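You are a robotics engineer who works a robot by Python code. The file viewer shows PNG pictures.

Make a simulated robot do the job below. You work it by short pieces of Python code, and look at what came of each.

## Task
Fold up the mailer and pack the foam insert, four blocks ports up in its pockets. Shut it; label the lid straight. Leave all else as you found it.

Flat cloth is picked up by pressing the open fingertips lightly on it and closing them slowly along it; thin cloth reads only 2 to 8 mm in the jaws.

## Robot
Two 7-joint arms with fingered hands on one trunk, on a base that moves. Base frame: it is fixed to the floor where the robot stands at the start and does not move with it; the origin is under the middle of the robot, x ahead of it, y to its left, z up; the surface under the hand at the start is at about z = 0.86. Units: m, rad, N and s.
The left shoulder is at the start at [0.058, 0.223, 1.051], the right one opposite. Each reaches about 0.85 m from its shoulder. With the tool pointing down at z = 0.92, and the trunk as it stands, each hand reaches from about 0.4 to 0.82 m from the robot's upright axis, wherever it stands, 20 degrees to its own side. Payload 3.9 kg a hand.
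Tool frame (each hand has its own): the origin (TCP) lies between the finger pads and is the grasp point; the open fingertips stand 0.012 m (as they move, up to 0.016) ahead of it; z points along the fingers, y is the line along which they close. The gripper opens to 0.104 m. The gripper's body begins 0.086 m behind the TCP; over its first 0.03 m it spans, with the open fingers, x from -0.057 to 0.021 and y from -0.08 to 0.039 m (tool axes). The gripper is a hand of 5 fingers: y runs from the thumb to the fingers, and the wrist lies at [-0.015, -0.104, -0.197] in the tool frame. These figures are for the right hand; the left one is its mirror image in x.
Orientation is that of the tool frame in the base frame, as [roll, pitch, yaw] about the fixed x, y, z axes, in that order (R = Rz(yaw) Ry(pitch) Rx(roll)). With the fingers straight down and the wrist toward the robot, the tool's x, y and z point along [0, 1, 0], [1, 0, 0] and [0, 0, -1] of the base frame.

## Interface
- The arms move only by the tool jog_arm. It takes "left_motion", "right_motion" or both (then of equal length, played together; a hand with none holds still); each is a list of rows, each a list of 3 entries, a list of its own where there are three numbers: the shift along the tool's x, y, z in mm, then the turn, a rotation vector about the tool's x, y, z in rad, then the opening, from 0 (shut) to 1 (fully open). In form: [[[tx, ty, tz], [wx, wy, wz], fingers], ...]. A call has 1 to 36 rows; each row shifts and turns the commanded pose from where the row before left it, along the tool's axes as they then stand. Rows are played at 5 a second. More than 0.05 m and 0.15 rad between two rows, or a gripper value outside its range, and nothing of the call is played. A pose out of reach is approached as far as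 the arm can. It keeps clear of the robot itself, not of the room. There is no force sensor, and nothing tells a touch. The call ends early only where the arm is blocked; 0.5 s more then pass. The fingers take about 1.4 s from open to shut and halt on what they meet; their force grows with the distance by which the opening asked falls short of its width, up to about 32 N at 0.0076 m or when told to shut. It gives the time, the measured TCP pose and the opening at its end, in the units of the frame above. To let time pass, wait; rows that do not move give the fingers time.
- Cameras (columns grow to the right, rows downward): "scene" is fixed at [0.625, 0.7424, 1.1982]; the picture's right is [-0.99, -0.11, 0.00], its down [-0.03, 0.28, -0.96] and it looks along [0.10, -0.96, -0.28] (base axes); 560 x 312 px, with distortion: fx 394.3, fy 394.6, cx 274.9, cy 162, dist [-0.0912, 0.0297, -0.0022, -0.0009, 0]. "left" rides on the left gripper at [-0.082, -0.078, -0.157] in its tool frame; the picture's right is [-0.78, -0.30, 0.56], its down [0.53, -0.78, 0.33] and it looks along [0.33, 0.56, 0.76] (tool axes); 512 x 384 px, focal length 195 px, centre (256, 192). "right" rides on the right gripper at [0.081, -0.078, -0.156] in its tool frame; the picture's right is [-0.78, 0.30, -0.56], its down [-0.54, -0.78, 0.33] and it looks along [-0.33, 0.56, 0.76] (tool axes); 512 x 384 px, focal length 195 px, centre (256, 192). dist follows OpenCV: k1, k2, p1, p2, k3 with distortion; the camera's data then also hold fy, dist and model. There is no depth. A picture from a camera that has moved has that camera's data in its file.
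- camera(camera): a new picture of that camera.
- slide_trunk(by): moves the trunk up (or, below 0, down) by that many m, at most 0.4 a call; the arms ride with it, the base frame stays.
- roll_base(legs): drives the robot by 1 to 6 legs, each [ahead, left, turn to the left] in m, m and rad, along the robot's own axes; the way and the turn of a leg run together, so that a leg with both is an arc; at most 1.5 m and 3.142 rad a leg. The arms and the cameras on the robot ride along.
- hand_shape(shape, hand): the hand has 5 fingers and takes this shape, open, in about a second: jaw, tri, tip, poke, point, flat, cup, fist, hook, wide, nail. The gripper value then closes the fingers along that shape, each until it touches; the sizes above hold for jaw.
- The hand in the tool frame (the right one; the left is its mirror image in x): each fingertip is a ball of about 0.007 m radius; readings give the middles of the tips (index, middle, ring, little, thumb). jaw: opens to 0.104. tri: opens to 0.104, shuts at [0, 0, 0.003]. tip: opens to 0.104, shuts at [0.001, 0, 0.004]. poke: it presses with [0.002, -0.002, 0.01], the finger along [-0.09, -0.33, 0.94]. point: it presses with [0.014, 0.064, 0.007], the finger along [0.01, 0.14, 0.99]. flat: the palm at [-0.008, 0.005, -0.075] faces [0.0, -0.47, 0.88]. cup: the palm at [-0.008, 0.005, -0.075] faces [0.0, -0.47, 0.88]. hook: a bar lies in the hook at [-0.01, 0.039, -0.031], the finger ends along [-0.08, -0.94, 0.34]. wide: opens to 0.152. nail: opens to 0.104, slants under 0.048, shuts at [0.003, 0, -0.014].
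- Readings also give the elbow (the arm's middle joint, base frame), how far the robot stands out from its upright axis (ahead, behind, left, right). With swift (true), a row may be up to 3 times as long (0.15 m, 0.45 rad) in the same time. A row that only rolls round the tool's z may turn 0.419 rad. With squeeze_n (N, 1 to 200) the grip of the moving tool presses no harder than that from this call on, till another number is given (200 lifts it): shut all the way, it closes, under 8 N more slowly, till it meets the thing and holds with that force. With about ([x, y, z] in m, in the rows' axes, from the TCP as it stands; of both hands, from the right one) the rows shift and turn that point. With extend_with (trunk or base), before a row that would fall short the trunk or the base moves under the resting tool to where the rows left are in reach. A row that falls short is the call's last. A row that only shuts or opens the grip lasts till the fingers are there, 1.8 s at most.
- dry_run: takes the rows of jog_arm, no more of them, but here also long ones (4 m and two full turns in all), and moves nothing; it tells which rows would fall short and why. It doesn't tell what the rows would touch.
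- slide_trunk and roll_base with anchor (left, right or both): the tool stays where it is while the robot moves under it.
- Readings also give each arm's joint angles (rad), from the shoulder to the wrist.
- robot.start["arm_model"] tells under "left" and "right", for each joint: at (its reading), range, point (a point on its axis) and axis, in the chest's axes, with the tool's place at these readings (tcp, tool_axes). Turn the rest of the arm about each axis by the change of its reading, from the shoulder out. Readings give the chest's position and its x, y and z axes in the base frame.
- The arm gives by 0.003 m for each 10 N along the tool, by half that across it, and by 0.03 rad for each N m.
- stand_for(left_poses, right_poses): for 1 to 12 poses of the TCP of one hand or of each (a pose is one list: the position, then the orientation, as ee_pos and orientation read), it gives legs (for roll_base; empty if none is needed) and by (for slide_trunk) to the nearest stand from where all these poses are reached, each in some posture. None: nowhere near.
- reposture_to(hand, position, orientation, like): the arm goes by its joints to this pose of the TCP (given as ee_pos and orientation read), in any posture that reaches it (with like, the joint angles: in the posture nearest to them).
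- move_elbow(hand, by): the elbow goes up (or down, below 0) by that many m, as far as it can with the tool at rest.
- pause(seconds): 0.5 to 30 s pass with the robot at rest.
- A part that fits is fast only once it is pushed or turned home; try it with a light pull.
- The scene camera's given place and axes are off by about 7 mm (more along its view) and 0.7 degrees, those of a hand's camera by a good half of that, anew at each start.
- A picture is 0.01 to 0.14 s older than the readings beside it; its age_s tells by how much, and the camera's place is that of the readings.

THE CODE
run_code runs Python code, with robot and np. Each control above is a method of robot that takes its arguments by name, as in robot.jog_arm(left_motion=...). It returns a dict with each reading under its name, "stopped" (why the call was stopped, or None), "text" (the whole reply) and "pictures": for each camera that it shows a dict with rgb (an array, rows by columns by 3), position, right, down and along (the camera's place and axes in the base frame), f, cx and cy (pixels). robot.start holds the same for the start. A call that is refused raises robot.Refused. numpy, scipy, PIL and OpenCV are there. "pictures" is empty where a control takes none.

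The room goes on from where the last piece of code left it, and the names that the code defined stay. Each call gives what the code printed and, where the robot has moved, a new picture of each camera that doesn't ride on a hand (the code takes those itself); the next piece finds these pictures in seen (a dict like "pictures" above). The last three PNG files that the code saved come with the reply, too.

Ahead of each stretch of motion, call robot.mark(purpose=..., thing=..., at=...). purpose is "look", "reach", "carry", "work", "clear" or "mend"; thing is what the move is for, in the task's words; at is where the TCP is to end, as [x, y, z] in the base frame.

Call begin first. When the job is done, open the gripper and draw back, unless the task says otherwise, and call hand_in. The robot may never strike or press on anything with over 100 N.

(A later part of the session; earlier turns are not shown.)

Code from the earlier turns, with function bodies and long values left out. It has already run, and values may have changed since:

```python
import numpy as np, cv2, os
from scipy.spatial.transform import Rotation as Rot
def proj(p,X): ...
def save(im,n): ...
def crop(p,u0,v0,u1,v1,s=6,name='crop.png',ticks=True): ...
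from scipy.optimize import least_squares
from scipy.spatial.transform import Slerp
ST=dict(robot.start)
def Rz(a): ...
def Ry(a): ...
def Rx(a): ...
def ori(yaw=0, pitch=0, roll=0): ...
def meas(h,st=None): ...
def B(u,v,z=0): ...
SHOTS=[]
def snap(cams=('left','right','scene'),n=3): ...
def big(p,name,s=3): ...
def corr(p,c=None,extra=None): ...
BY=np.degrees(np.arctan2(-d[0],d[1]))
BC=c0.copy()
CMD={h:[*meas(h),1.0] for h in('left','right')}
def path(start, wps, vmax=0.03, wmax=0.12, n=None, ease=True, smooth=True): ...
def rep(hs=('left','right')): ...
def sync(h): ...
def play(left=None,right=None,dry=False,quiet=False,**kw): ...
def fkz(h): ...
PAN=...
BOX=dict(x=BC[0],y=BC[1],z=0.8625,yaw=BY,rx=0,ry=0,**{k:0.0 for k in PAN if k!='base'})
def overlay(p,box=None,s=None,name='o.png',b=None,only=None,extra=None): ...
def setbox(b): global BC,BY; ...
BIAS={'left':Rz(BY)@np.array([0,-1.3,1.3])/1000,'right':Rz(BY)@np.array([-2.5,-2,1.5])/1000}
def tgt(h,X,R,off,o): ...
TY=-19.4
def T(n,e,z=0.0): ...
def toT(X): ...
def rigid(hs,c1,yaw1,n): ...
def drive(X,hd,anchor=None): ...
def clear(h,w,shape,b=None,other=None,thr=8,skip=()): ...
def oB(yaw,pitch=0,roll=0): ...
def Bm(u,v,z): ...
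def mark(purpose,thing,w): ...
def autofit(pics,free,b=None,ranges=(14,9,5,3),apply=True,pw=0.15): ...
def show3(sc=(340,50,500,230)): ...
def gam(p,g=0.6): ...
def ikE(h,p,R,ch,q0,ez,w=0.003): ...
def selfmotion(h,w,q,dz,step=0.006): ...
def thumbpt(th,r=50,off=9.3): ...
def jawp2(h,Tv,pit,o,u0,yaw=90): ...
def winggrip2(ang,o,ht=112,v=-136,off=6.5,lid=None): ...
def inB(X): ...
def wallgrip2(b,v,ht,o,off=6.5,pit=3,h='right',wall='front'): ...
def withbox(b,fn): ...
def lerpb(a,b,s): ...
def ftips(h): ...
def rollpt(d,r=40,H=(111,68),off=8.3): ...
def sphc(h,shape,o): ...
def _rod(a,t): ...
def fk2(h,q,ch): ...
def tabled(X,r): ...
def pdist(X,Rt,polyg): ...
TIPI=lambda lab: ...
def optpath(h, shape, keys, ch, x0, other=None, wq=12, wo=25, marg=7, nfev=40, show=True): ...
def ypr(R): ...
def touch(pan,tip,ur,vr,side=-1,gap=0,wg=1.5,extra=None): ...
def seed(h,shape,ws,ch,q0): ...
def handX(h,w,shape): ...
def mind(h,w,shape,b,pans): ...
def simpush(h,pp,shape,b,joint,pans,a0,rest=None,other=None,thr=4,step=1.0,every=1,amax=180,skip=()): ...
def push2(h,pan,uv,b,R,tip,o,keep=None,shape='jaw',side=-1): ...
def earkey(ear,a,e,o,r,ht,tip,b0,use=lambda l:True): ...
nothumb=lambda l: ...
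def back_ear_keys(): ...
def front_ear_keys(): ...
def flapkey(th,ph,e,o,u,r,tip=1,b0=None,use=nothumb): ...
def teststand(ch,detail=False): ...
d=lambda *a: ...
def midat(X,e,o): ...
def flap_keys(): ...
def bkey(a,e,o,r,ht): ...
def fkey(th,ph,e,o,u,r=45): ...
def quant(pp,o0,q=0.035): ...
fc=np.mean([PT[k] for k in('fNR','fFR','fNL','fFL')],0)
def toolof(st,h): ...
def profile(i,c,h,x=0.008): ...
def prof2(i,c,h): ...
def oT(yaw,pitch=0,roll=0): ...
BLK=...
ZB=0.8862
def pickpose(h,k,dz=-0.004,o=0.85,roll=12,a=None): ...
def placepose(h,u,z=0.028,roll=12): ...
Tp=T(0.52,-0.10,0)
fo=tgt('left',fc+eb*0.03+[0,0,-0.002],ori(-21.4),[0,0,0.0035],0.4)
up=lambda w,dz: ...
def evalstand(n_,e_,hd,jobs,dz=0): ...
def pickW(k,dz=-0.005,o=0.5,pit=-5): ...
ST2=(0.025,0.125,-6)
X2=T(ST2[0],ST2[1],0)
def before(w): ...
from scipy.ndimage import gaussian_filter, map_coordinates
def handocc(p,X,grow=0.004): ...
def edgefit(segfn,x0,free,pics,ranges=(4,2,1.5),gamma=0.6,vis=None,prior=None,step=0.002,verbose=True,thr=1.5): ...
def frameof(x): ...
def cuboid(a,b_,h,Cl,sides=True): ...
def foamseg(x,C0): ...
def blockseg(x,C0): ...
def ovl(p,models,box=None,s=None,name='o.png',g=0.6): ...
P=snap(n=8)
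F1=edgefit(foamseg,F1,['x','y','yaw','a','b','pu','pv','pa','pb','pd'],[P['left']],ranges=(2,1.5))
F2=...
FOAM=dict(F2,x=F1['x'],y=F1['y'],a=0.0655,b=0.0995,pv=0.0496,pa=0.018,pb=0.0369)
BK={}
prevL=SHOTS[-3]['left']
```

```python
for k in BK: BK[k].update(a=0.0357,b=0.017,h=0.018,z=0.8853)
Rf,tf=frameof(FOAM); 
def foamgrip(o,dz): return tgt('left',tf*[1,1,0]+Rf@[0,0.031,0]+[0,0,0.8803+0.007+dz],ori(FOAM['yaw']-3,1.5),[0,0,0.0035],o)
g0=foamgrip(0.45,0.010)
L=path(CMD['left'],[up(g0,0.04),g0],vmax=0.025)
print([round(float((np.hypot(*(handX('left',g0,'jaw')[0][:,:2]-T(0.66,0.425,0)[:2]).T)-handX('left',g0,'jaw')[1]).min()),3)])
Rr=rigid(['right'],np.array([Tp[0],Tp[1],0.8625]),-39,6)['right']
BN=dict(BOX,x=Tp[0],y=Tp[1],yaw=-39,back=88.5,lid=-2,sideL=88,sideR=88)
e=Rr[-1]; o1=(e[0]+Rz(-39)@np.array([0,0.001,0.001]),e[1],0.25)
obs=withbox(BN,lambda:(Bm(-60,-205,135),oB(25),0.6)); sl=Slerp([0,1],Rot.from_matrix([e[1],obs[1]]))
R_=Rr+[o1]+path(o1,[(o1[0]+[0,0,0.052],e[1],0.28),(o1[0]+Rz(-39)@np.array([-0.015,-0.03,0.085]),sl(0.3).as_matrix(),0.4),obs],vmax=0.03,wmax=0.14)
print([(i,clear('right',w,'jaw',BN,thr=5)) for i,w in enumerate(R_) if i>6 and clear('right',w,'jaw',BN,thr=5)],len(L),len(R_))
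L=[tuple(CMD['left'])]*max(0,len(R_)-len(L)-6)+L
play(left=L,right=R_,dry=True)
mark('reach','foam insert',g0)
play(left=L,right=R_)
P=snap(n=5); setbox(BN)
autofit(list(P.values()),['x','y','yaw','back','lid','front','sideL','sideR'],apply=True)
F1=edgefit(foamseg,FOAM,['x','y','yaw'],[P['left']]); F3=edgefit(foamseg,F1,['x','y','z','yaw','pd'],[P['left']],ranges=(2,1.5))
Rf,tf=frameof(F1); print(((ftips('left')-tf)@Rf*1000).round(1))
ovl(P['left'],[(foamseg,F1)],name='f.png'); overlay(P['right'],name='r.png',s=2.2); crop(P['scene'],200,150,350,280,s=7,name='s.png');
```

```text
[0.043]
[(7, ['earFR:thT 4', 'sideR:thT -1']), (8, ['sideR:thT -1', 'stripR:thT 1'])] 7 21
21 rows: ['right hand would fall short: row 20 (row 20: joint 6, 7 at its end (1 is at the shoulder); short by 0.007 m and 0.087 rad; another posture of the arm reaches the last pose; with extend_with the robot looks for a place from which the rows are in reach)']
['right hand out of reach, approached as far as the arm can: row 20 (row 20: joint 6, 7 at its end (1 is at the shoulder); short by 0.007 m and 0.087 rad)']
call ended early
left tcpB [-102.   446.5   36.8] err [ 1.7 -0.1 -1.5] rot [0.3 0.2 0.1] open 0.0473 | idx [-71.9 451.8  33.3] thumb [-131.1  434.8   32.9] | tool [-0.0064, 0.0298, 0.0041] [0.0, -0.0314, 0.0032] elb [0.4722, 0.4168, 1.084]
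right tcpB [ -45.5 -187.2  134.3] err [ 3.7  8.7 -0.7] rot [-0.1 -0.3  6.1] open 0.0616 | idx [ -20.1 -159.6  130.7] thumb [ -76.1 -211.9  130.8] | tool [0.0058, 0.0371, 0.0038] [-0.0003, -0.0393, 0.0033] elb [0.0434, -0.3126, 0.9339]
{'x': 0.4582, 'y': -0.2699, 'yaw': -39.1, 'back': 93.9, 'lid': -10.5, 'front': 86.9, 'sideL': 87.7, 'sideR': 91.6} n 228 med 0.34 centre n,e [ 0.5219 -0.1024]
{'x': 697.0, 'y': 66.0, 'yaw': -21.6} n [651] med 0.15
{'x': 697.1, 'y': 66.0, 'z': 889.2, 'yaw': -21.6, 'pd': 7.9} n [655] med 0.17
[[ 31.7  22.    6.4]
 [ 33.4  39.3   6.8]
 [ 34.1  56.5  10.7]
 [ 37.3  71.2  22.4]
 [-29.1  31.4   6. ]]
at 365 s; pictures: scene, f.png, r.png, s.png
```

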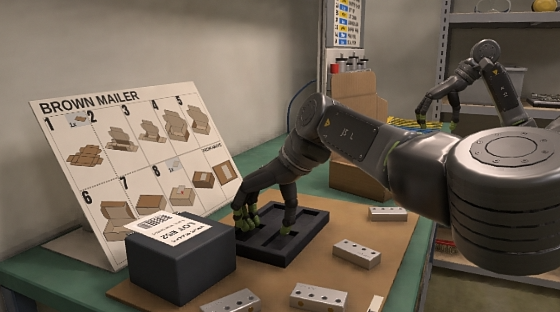

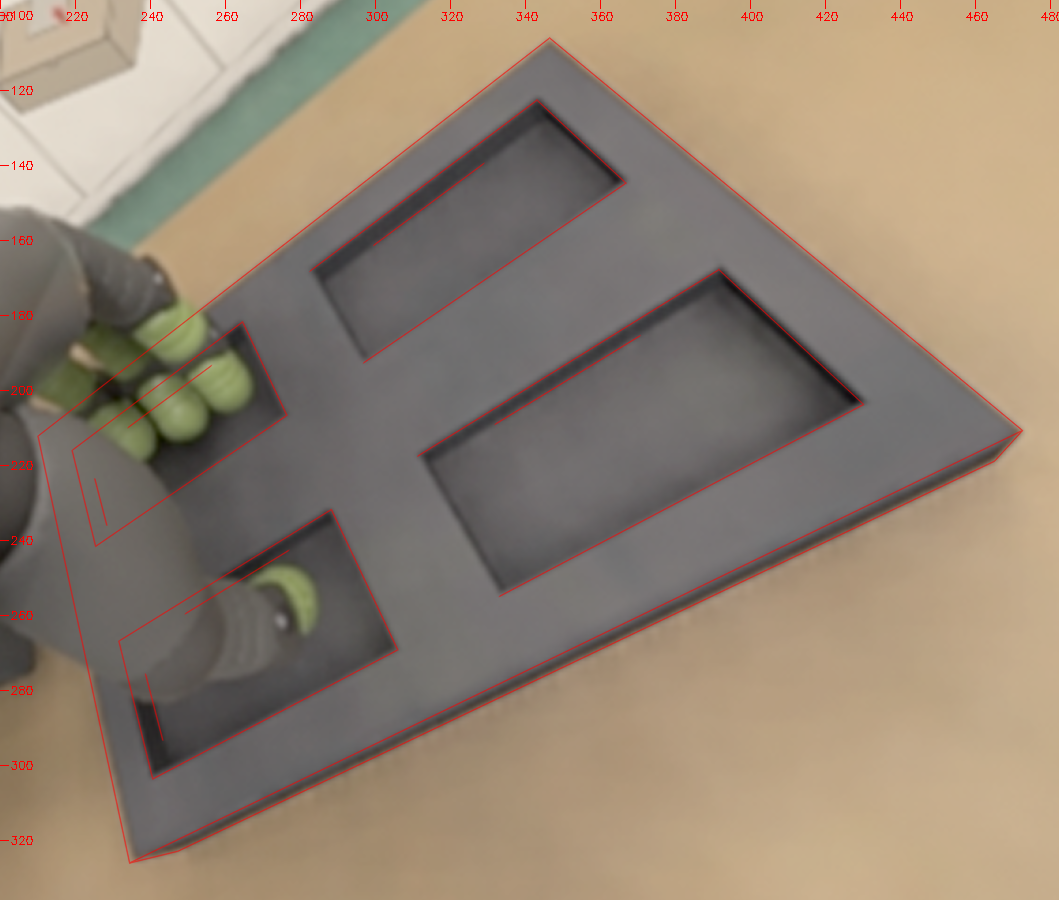

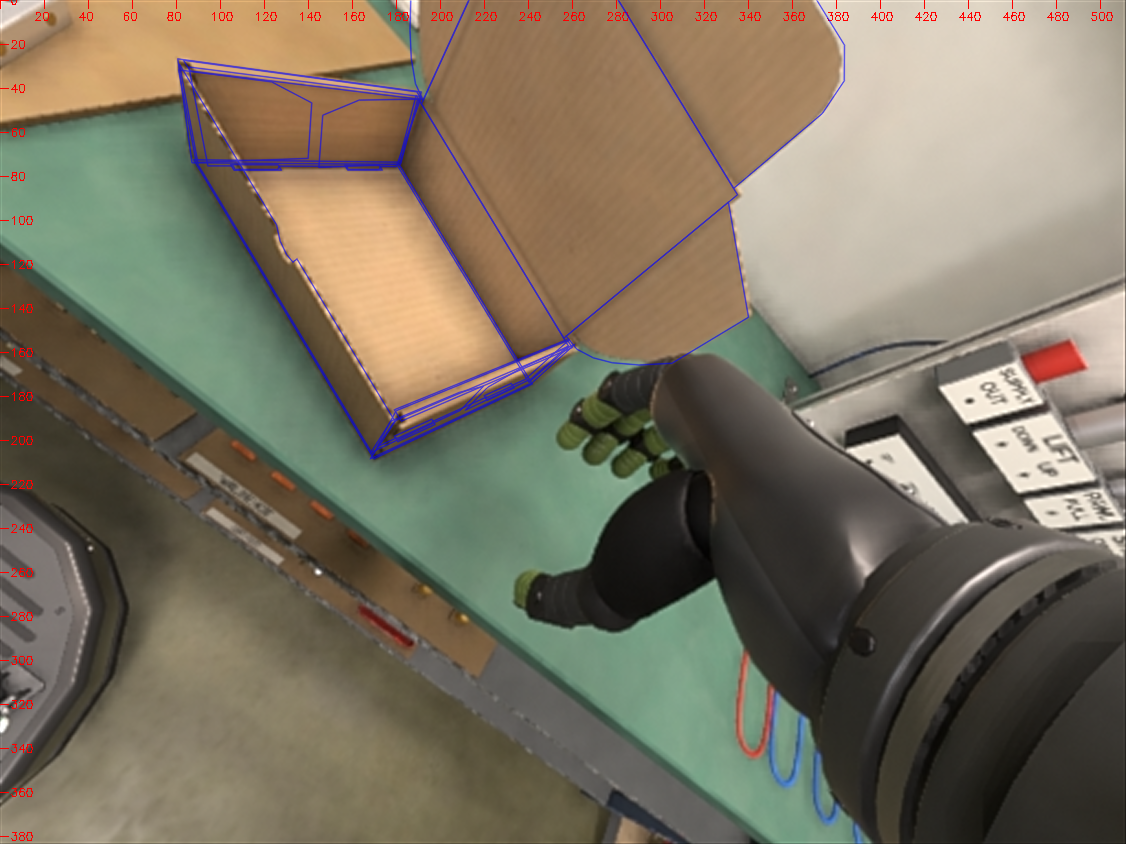

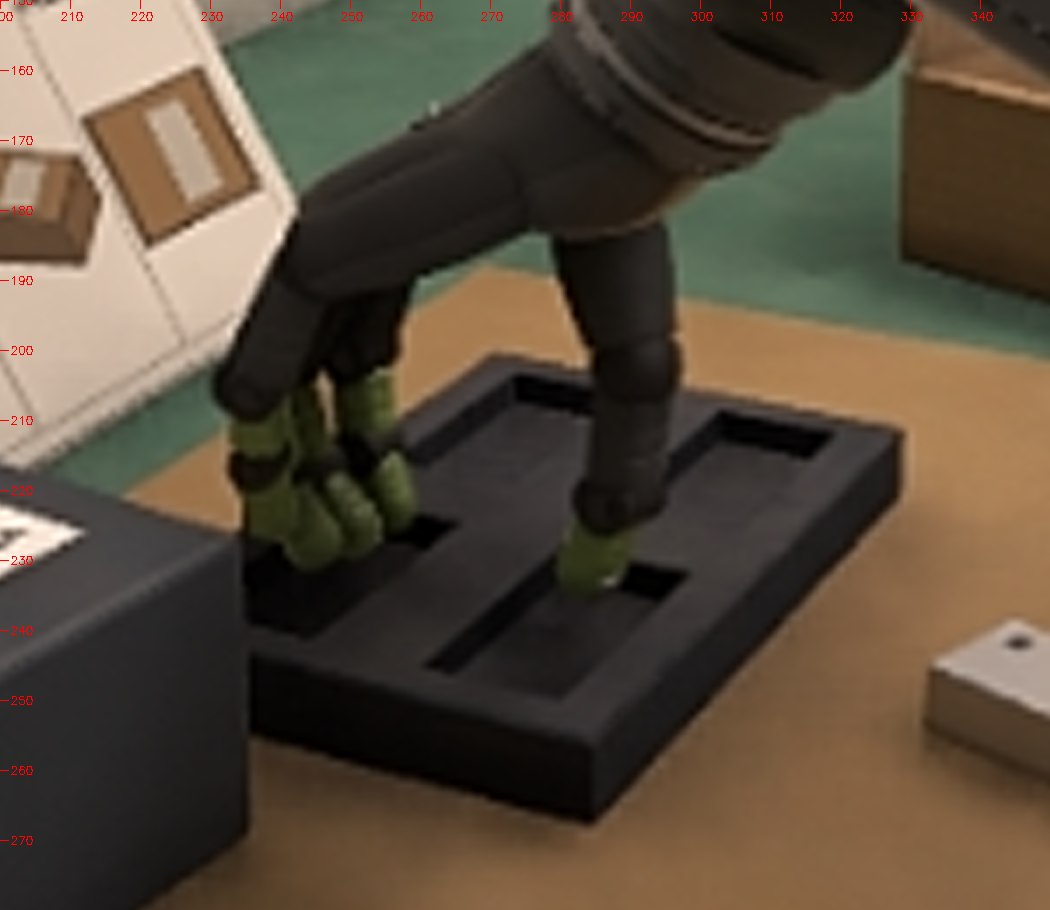

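```python
print(ST['text']); print(BOX); print(FOAM); print(BK); print(BLK); print(BIAS); print(ZB,BY,BC,TY); rep()
print({k:(v if not isinstance(v,np.ndarray) else v.tolist()) for k,v in PAN.items()})
```

```text
time: 364.9
left_ee_pos: [0.7101, 0.093, 0.8993]
left_orientation: [3.12, -0.003, 1.145]
left_opening: 0.0473
left_shape: jaw
left_fingertips: [[-0.0064, 0.0298, 0.0041], [0.0109, 0.0306, 0.0037], [0.0281, 0.0306, -0.0001], [0.043, 0.0333, -0.0117], [0.0, -0.0314, 0.0032]]
left_joint angles: [1.154, 0.836, -1.169, 1.599, 0.806, -1.14, 0.803]
left_elbow: [0.4722, 0.4168, 1.084]
right_ee_pos: [0.2905, -0.3853, 0.9968]
right_orientation: [3.136, 0.001, 1.433]
right_opening: 0.0616
right_shape: jaw
right_fingertips: [[0.0058, 0.0371, 0.0038], [-0.0113, 0.0387, 0.0044], [-0.0279, 0.038, 0.0001], [-0.0428, 0.0398, -0.0116], [-0.0003, -0.0393, 0.0033]]
right_joint angles: [0.492, 0.525, 0.319, 2.115, -2.318, 2.005, 3.012]
right_elbow: [0.0434, -0.3126, 0.9339]
right hand out of reach, approached as far as the arm can: row 20 (row 20: joint 6, 7 at its end (1 is at the shoulder); short by 0.007 m and 0.087 rad)
left joints allow a turn about the tool's z of: [1.92, -2.269]
right joints allow a turn about the tool's z of: [0.0, -6.283]
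trunk travel left (down, up): [-0.293, 0.098]
robot x, y, heading: [0.0662, 0.1071, -0.45]
stands out: [0.653, 0.371, 0.53, 0.463]
chest position: [0.0487, 0.118, 1.1785]
chest axes: [[0.902, -0.4301, -0.0371], [0.4304, 0.9026, 0.0001], [0.0335, -0.016, 0.9993]]
{'x': np.float64(0.45820913376422673), 'y': np.float64(-0.26994342621639333), 'z': 0.8625, 'yaw': np.float64(-39.08716251724802), 'rx': 0, 'ry': 0, 'front': np.float64(86.90306997945204), 'back': np.float64(93.86263913752938), 'lid': np.float64(-10.46484281287353), 'tuck': 0, 'earFL': 90, 'earBL': 90, 'wingL': 0, 'sideL': np.float64(87.73995132067367), 'stripL': 90, 'inL': 90, 'earFR': 90, 'earBR': 90, 'wingR': 0, 'sideR': np.float64(91.60992975792058), 'stripR': 90, 'inR': 90}
{'x': np.float64(0.6976997040743033), 'y': np.float64(0.06539463204817107), 'z': np.float64(0.889449921026869), 'yaw': np.float64(-21.51556264265798), 'a': 0.0655, 'b': 0.0995, 'h': np.float64(0.019832091416393867), 'pu': np.float64(0.03295869549892281), 'pv': 0.0496, 'pa': 0.018, 'pb': 0.0369, 'pd': np.float64(0.008164850002285248)}
{'B': {'x': np.float64(0.4808222000087955), 'y': np.float64(-0.027107697391335117), 'z': 0.8853, 'yaw': np.float64(3.675010342960128), 'a': 0.0357, 'b': 0.017, 'h': 0.018}, 'A': {'x': np.float64(0.5591417072405179), 'y': np.float64(0.142153956428273), 'z': 0.8853, 'yaw': np.float64(-40.07012905650401), 'a': 0.0357, 'b': 0.017, 'h': 0.018}, 'C': {'x': np.float64(0.6202108629364497), 'y': np.float64(0.2716198081158132), 'z': 0.8853, 'yaw': np.float64(-15.077481053205183), 'a': 0.0357, 'b': 0.017, 'h': 0.018}, 'D': {'x': np.float64(0.733882157980122), 'y': np.float64(0.3026522429269104), 'z': 0.8853, 'yaw': np.float64(42.695064791436856), 'a': 0.0357, 'b': 0.017, 'h': 0.018}}
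{'B': {'n': 0.463, 'e': 0.137, 'a': 23.0}, 'A': {'n': 0.48, 'e': 0.32, 'a': -21.5}, 'C': {'n': 0.494, 'e': 0.462, 'a': 4.5}, 'D': {'n': 0.59, 'e': 0.526, 'a': 62.0}}
{'left': array([0., 0., 0.]), 'right': array([0., 0., 0.])}
0.8862 -39.08716251724802 [ 0.45820913 -0.26994343  0.8625    ] -19.4
left tcpB [-33.3 440.5  36.8] err [ 1.7 -0.3 -1.5] rot [0.3 0.2 0.1] open 0.0473 | idx [ -2.8 441.9  33.3] thumb [-63.6 432.6  32.9] | tool [-0.0064, 0.0298, 0.0041] [0.0, -0.0314, 0.0032] elb [0.4722, 0.4168, 1.084]
right tcpB [ -57.4 -195.3  134.3] err [ 4.8  8.2 -0.7] rot [-0.1 -0.3  6.1] open 0.0616 | idx [ -28.7 -171.1  130.7] thumb [ -90.9 -215.9  130.8] | tool [0.0058, 0.0371, 0.0038] [-0.0003, -0.0393, 0.0033] elb [0.0434, -0.3126, 0.9339]
{'base': (None, None, None, [(-76.5, -118), (-76.5, 118), (76.5, 118), (76.5, -118)]), 'front': ('base', (-76.5, 0), (-1, 0), [(-76.5, 115), (-146.3, 115), (-146.3, 11), (-138, 7), (-135.5, 0), (-138, -7), (-146.3, -11), (-146.3, -115), (-76.5, -115)]), 'back': ('base', (76.5, 0), (1, 0), [(76.5, 115), (146, 115), (146, -115), (76.5, -115)]), 'lid': ('back', (146, 0), (1, 0), [(146, 107), (295.5, 107), (295.5, -107), (146, -107)]), 'tuck': ('lid', (295.5, 0), (1, 0), [(295.5, 103), (342, 103), (354, 98), (360, 86), (360, -86), (354, -98), (342, -103), (295.5, -103)]), 'earFL': ('front', (0, 115), (0, 1), [(-80, 115), (-144, 115), (-141, 162), (-128, 187), (-81, 187)]), 'earBL': ('back', (0, 115), (0, 1), [(80, 115), (144, 115), (141, 162), (128, 187), (81, 187)]), 'wingL': ('lid', (0, 107), (0, 1), [(149, 107), (151, 120), (160, 133), (172, 144), (190, 156), (212, 167), (268, 167), (290, 107)]), 'sideL': ('base', (0, 118), (0, 1), [(-78, 118), (-78, 187), (78, 187), (78, 118)]), 'stripL': ('sideL', (0, 187), (0, 1), [(-75, 187), (-75, 194.5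), (75, 194.5), (75, 187)]), 'inL': ('stripL', (0, 194.5), (0, 1), [(-75, 194.5), (-71, 261), (-56, 261), (-55, 264), (-27, 264), (-26, 261), (26, 261), (27, 264), (55, 264), (56, 261), (71, 261), (75, 194.5)]), 'earFR': ('front', (0, -115), (0, -1), [(-80, -115), (-144, -115), (-141, -162), (-128, -187), (-81, -187)]), 'earBR': ('back', (0, -115), (0, -1), [(80, -115), (144, -115), (141, -162), (128, -187), (81, -187)]), 'wingR': ('lid', (0, -107), (0, -1), [(149, -107), (151, -120), (160, -133), (172, -144), (190, -156), (212, -167), (268, -167), (290, -107)]), 'sideR': ('base', (0, -118), (0, -1), [(-78, -118), (-78, -187), (78, -187), (78, -118)]), 'stripR': ('sideR', (0, -187), (0, -1), [(-75, -187), (-75, -194.5), (75, -194.5), (75, -187)]), 'inR': ('stripR', (0, -194.5), (0, -1), [(-75, -194.5), (-71, -261), (-56, -261), (-55, -264), (-27, -264), (-26, -261), (26, -261), (27, -264), (55, -264), (56, -261), (71, -261), (75, -194.5)])}
at 365 s; pictures: none, as the robot has not moved
```

```python
P=snap()
setbox(dict(back=88.5,lid=-2.5,sideR=88))
show3(sc=(200,40,480,240))
```

```text
at 365 s; pictures: r.png, l.png, s.png
```

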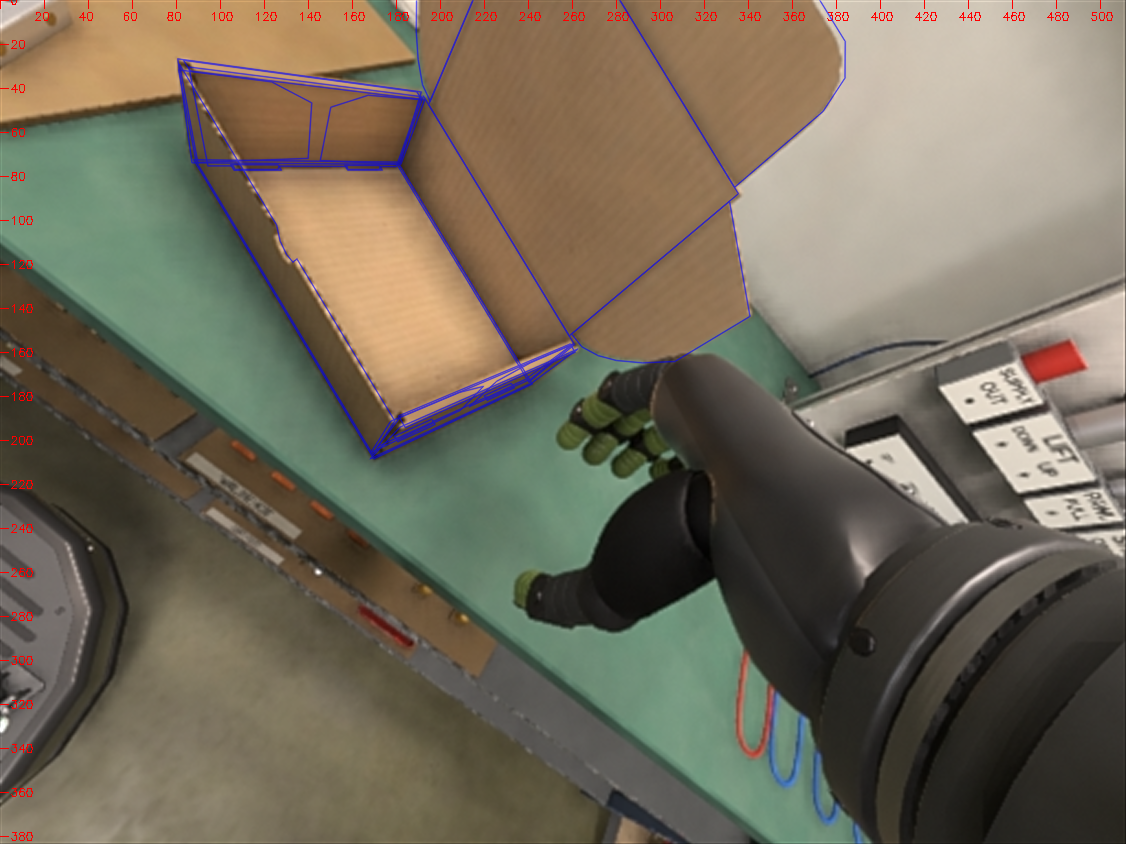

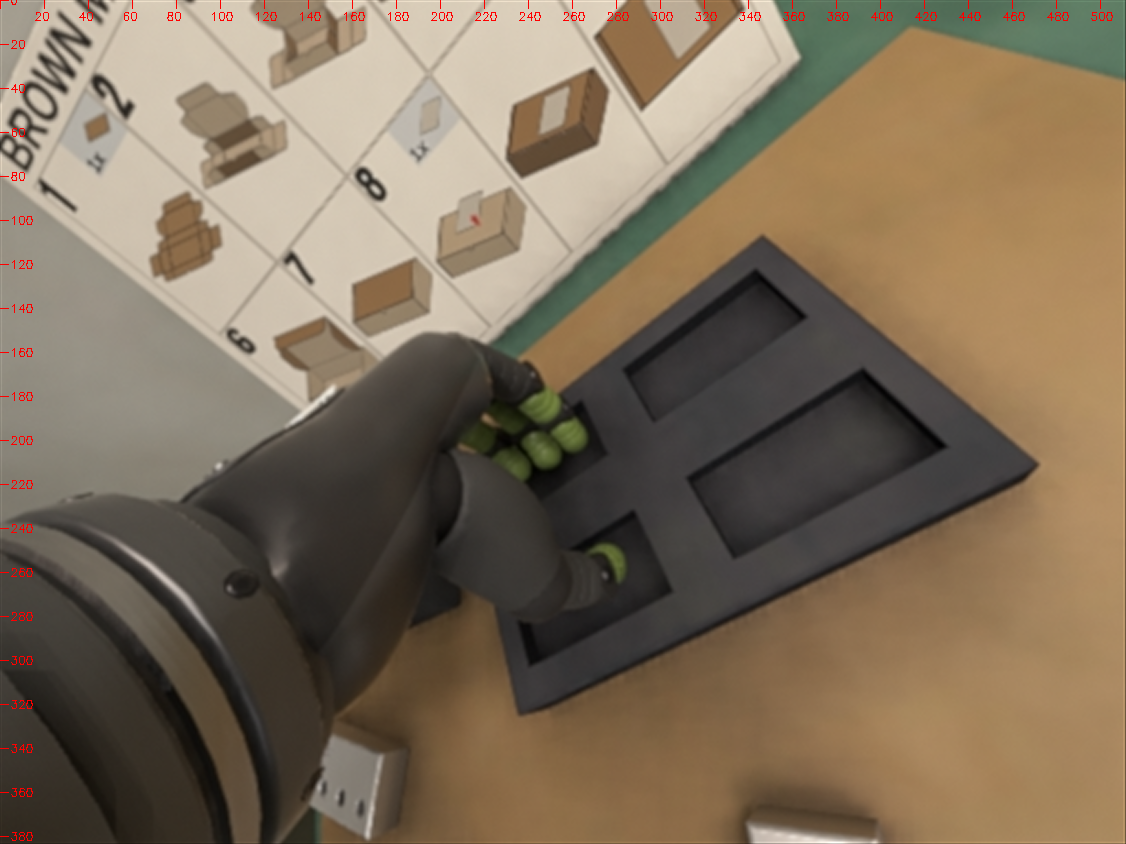

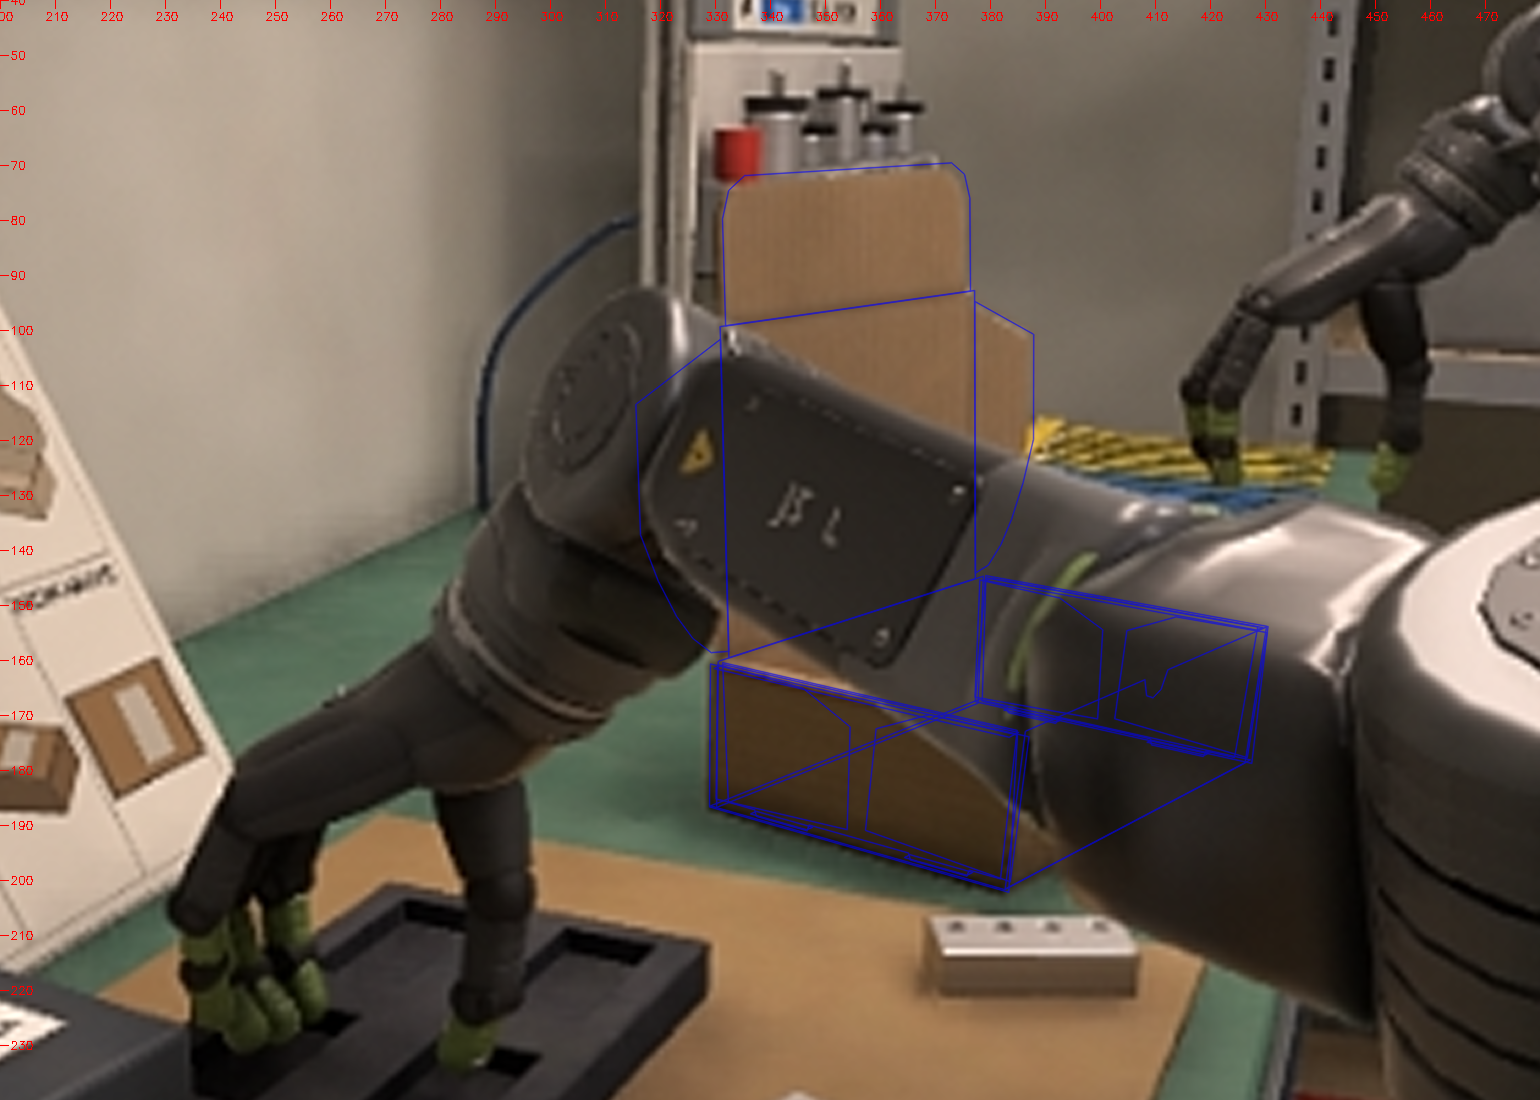

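```python
autofit([P['right'],P['scene']],['x','y','yaw'],ranges=(4,3))
F2=edgefit(foamseg,F1,['x','y','z','yaw'],[P['left'],P['scene']])
Rf,tf=frameof(F2); print(((ftips('left')-tf)@Rf*1000).round(1))
Rf1,tf1=frameof(F1); print(((ftips('left')-tf1)@Rf1*1000).round(1))
r=robot.dry_run(right_motion=[[[0,0,0],[0,0,0],0.6]]); print(r['text'])
```

```text
{'x': 0.4581, 'y': -0.2699, 'yaw': -39.0} n 226 med 0.35 centre n,e [ 0.5217 -0.1024]
{'x': 697.0, 'y': 66.0, 'z': 889.2, 'yaw': -21.6} n [651, 777] med 0.26
[[ 31.7  22.1   6.6]
 [ 33.4  39.3   7.1]
 [ 34.1  56.5  10.9]
 [ 37.3  71.2  22.6]
 [-29.1  31.5   6.2]]
[[ 31.7  22.    6.4]
 [ 33.4  39.3   6.8]
 [ 34.1  56.5  10.7]
 [ 37.3  71.2  22.4]
 [-29.1  31.4   6. ]]
every row is in reach
right fingertips at the last pose, as now bent (base frame): [[0.327, -0.384, 0.993], [0.326, -0.401, 0.993], [0.323, -0.418, 0.997], [0.323, -0.433, 1.009], [0.251, -0.38, 0.994]]
at 365 s; pictures: scene
```

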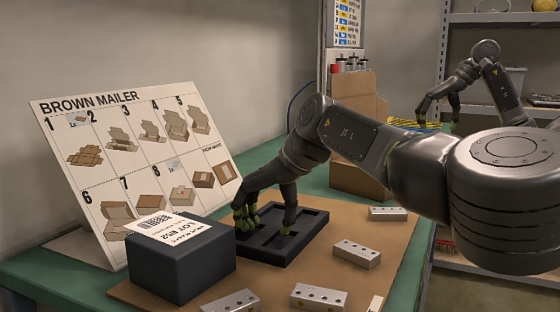

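```python
print(ftips('right').round(3)); print('cmd',(CMD['right'][0]+np.array(ST['right_fingertips'])@CMD['right'][1].T).round(3))
w0=CMD['left']
w1=(w0[0]+Rf@np.array([-0.0013,0,-0.0082]),w0[1],w0[2])
mark('reach','foam insert',w1)
play(left=path(w0,[w1],n=2,ease=False))
print(((ftips('left')-tf)@Rf*1000).round(1))
```

```text
[[ 0.328 -0.385  0.993]
 [ 0.327 -0.402  0.993]
 [ 0.324 -0.418  0.997]
 [ 0.324 -0.433  1.009]
 [ 0.252 -0.38   0.993]]
cmd [[ 0.319 -0.392  0.994]
 [ 0.316 -0.409  0.993]
 [ 0.312 -0.425  0.997]
 [ 0.31  -0.44   1.009]
 [ 0.243 -0.379  0.994]]
left tcpB [-35.1 441.6  29.8] err [ 0.7  1.1 -0.3] rot [0.3 0.1 0.2] open 0.0473 | idx [ -4.6 443.   26.3] thumb [-65.4 433.7  25.9] | tool [-0.0064, 0.0298, 0.0041] [0.0, -0.0314, 0.0032] elb [0.4724, 0.4161, 1.0787]
[[ 29.9  23.8  -0.4]
 [ 31.5  41.    0.1]
 [ 32.3  58.2   3.9]
 [ 35.4  72.9  15.7]
 [-30.9  33.1  -0.8]]
at 366 s; pictures: scene
```

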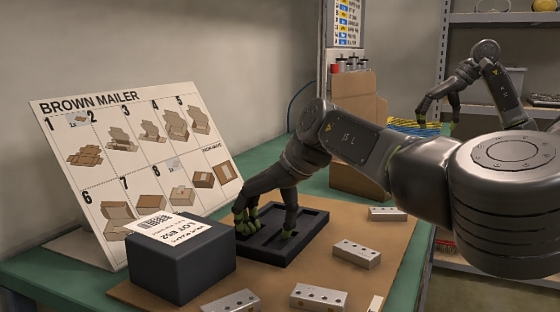

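```python
sync('right')
w0=CMD['left']
w1=(w0[0]+np.array([0,0,-0.0008]),w0[1],0.30); w2=(w1[0],w1[1],0.24)
play(left=[w1,w2,w2])
print(((ftips('left')-tf)@Rf*1000).round(1))
P=snap(('left','scene'))
F3=edgefit(foamseg,F2,['x','y','z','yaw','rx','ry'],[P['left'],P['scene']])
ovl(P['left'],[(foamseg,F3)],name='l.png');
```

```text
left tcpB [-35.4 441.7  29.7] err [0.4 1.1 0.4] rot [0.3 0.  0.3] open 0.0259 | idx [-14.2 442.6  26.8] thumb [-52.6 435.1  27.1] | tool [-0.0045, 0.0207, 0.0034] [-0.0019, -0.0184, 0.0022] elb [0.4702, 0.4192, 1.0781]
[[ 20.7  26.3   0. ]
 [ 21.1  40.9  -0.2]
 [ 19.2  57.4   3.6]
 [ 18.3  73.2  14.9]
 [-18.3  30.6   0.3]]
Traceback (most recent call last):
  File "code192", line 7, in <module>
    F3=edgefit(foamseg,F2,['x','y','z','yaw','rx','ry'],[P['left'],P['scene']])
  File "code183", line 43, in edgefit
    s_=least_squares(f,np.zeros(len(free)),loss='cauchy',f_scale=max(0.35,rg/4),diff_step=None,max_nfev=20); x=mk(s_.x)
  File "code183", line 38, in f
    c=mk(z); out=[]
  File "code183", line 36, in mk
    def mk(z): c=dict(x); c.update({k:x[k]+dd for k,dd in zip(free,z*SC)}); return c
                                      ~^^^
KeyError: 'rx'
at 367 s; pictures: scene
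```

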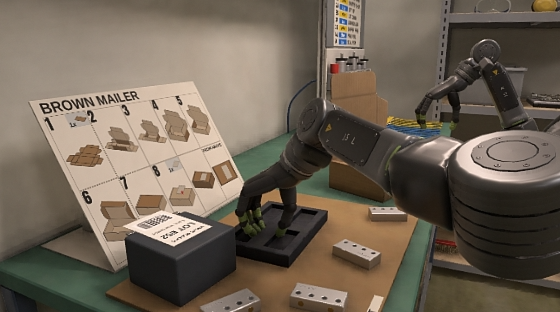

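```python
F2.update(rx=0.,ry=0.)
F3=edgefit(foamseg,F2,['x','y','z','yaw','rx','ry'],[P['left'],P['scene']])
ovl(P['left'],[(foamseg,F3)],name='l.png');
crop(gam(P['left']),190,160,340,310,7,'c.png'); crop(gam(P['scene']),225,185,335,275,9,'s.png');
Rf3,tf3=frameof(F3); print(((ftips('left')-tf3)@Rf3*1000).round(1))
```

```text
{'x': 695.7, 'y': 66.4, 'z': 889.6, 'yaw': -18.9, 'rx': 0.1, 'ry': 0.1} n [656, 732] med 0.27
[[ 23.3  25.3  -0.4]
 [ 24.4  39.9  -0.7]
 [ 23.3  56.4   3.1]
 [ 23.2  72.3  14.4]
 [-15.4  31.5  -0.2]]
at 367 s; pictures: l.png, c.png, s.png
```

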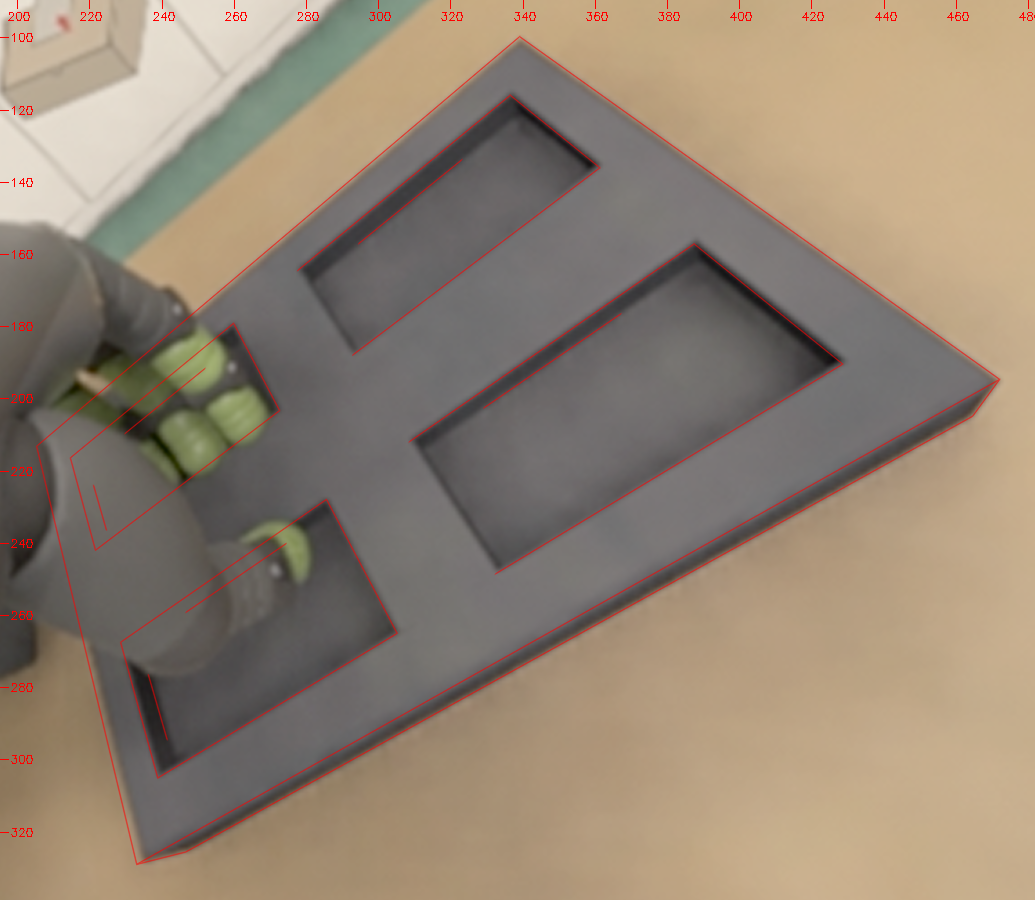

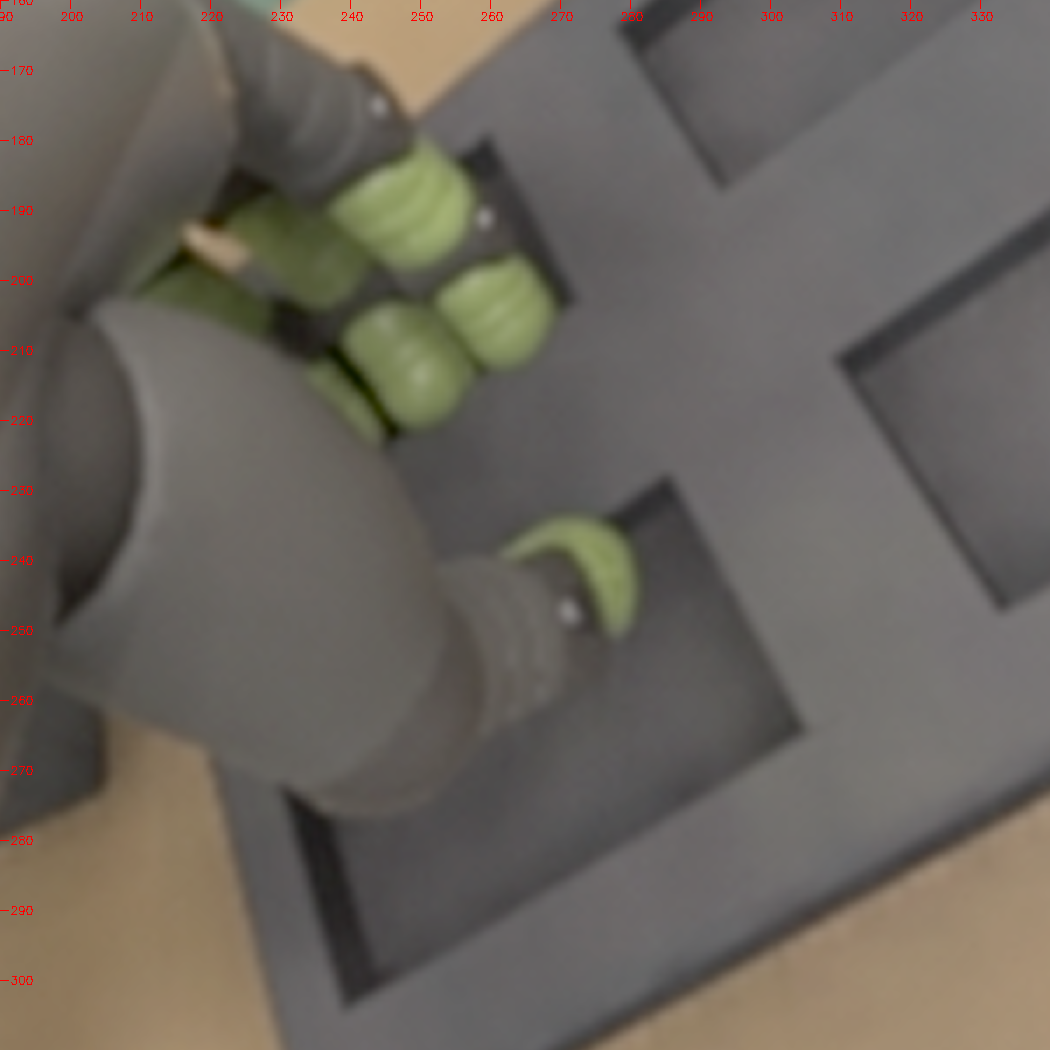

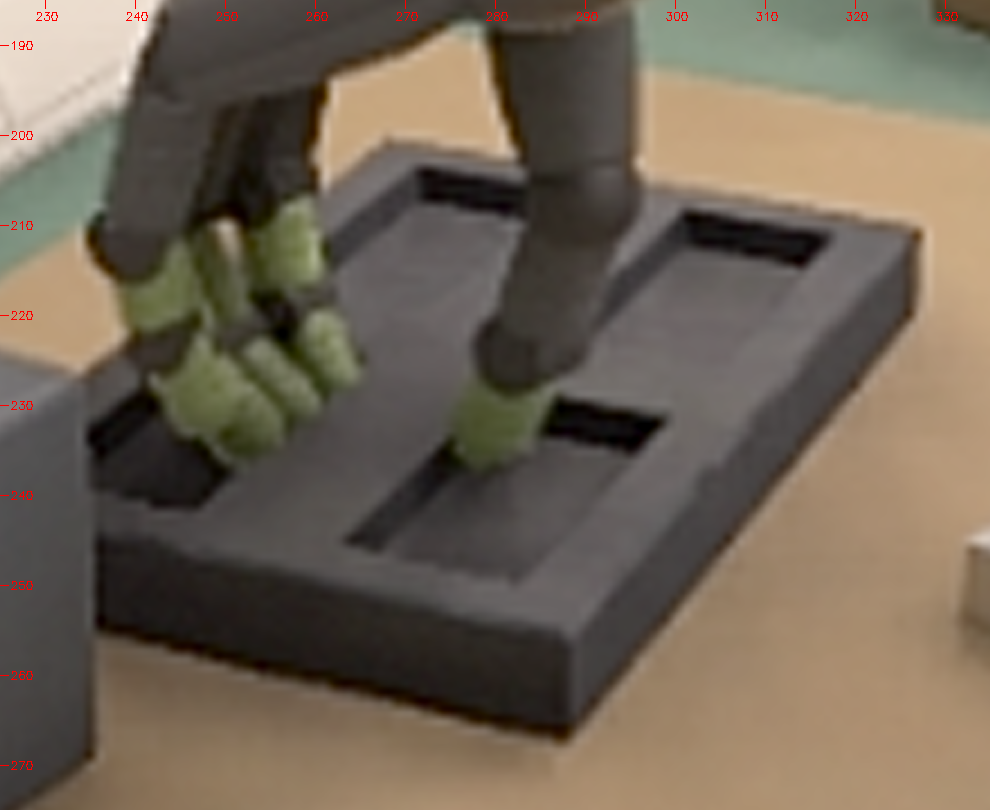

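```python
w0=CMD['left']
fp=tgt('left',B(0,0.03,0.019),oB(0),[0,0,0.0035],0.24)
mark('carry','foam insert',fp)
w1=up(w0,0.012); w2=(w0[0]+np.array([-0.006,-0.004,0.04]),w0[1],w0[2])
pp=path(w0,[w1,w2],vmax=0.01)
play(left=pp)
P=snap(('left','scene'))
F4=dict(F3); dd=meas('left')[0]-np.array(P['left']['st']['left_ee_pos'])
sh=CMD['left'][0]-w0[0]; F4.update(x=F3['x']+sh[0],y=F3['y']+sh[1],z=F3['z']+sh[2])
F4=edgefit(foamseg,F4,['x','y','z','yaw','rx','ry'],[P['left'],P['scene']],ranges=(8,4,2,1.5))
ovl(P['left'],[(foamseg,F4)],name='l.png');ovl(P['scene'],[(foamseg,F4)],name='s.png');
Rf4,tf4=frameof(F4); print(((ftips('left')-tf4)@Rf4*1000).round(1))
```

```text
left tcpB [-37.8 434.2  69.3] err [0.1 0.5 0. ] rot [0.5 0.2 0.2] open 0.0254 | idx [-18.2 433.6  64.6] thumb [-57.9 429.1  66.8] | tool [-0.0055, 0.0187, 0.005] [0.0002, -0.0208, 0.0021] elb [0.4754, 0.418, 1.0912]
{'x': 688.8, 'y': 63.2, 'z': 928.0, 'yaw': -22.1, 'rx': -0.5, 'ry': 0.4} n [640, 761] med 0.34
[[ 20.5  24.7  -0.5]
 [ 22.9  40.2   1.1]
 [ 21.   57.6   4.7]
 [ 19.3  72.9  17.1]
 [-18.8  31.9   1.5]]
at 369 s; pictures: scene, l.png, s.png
```

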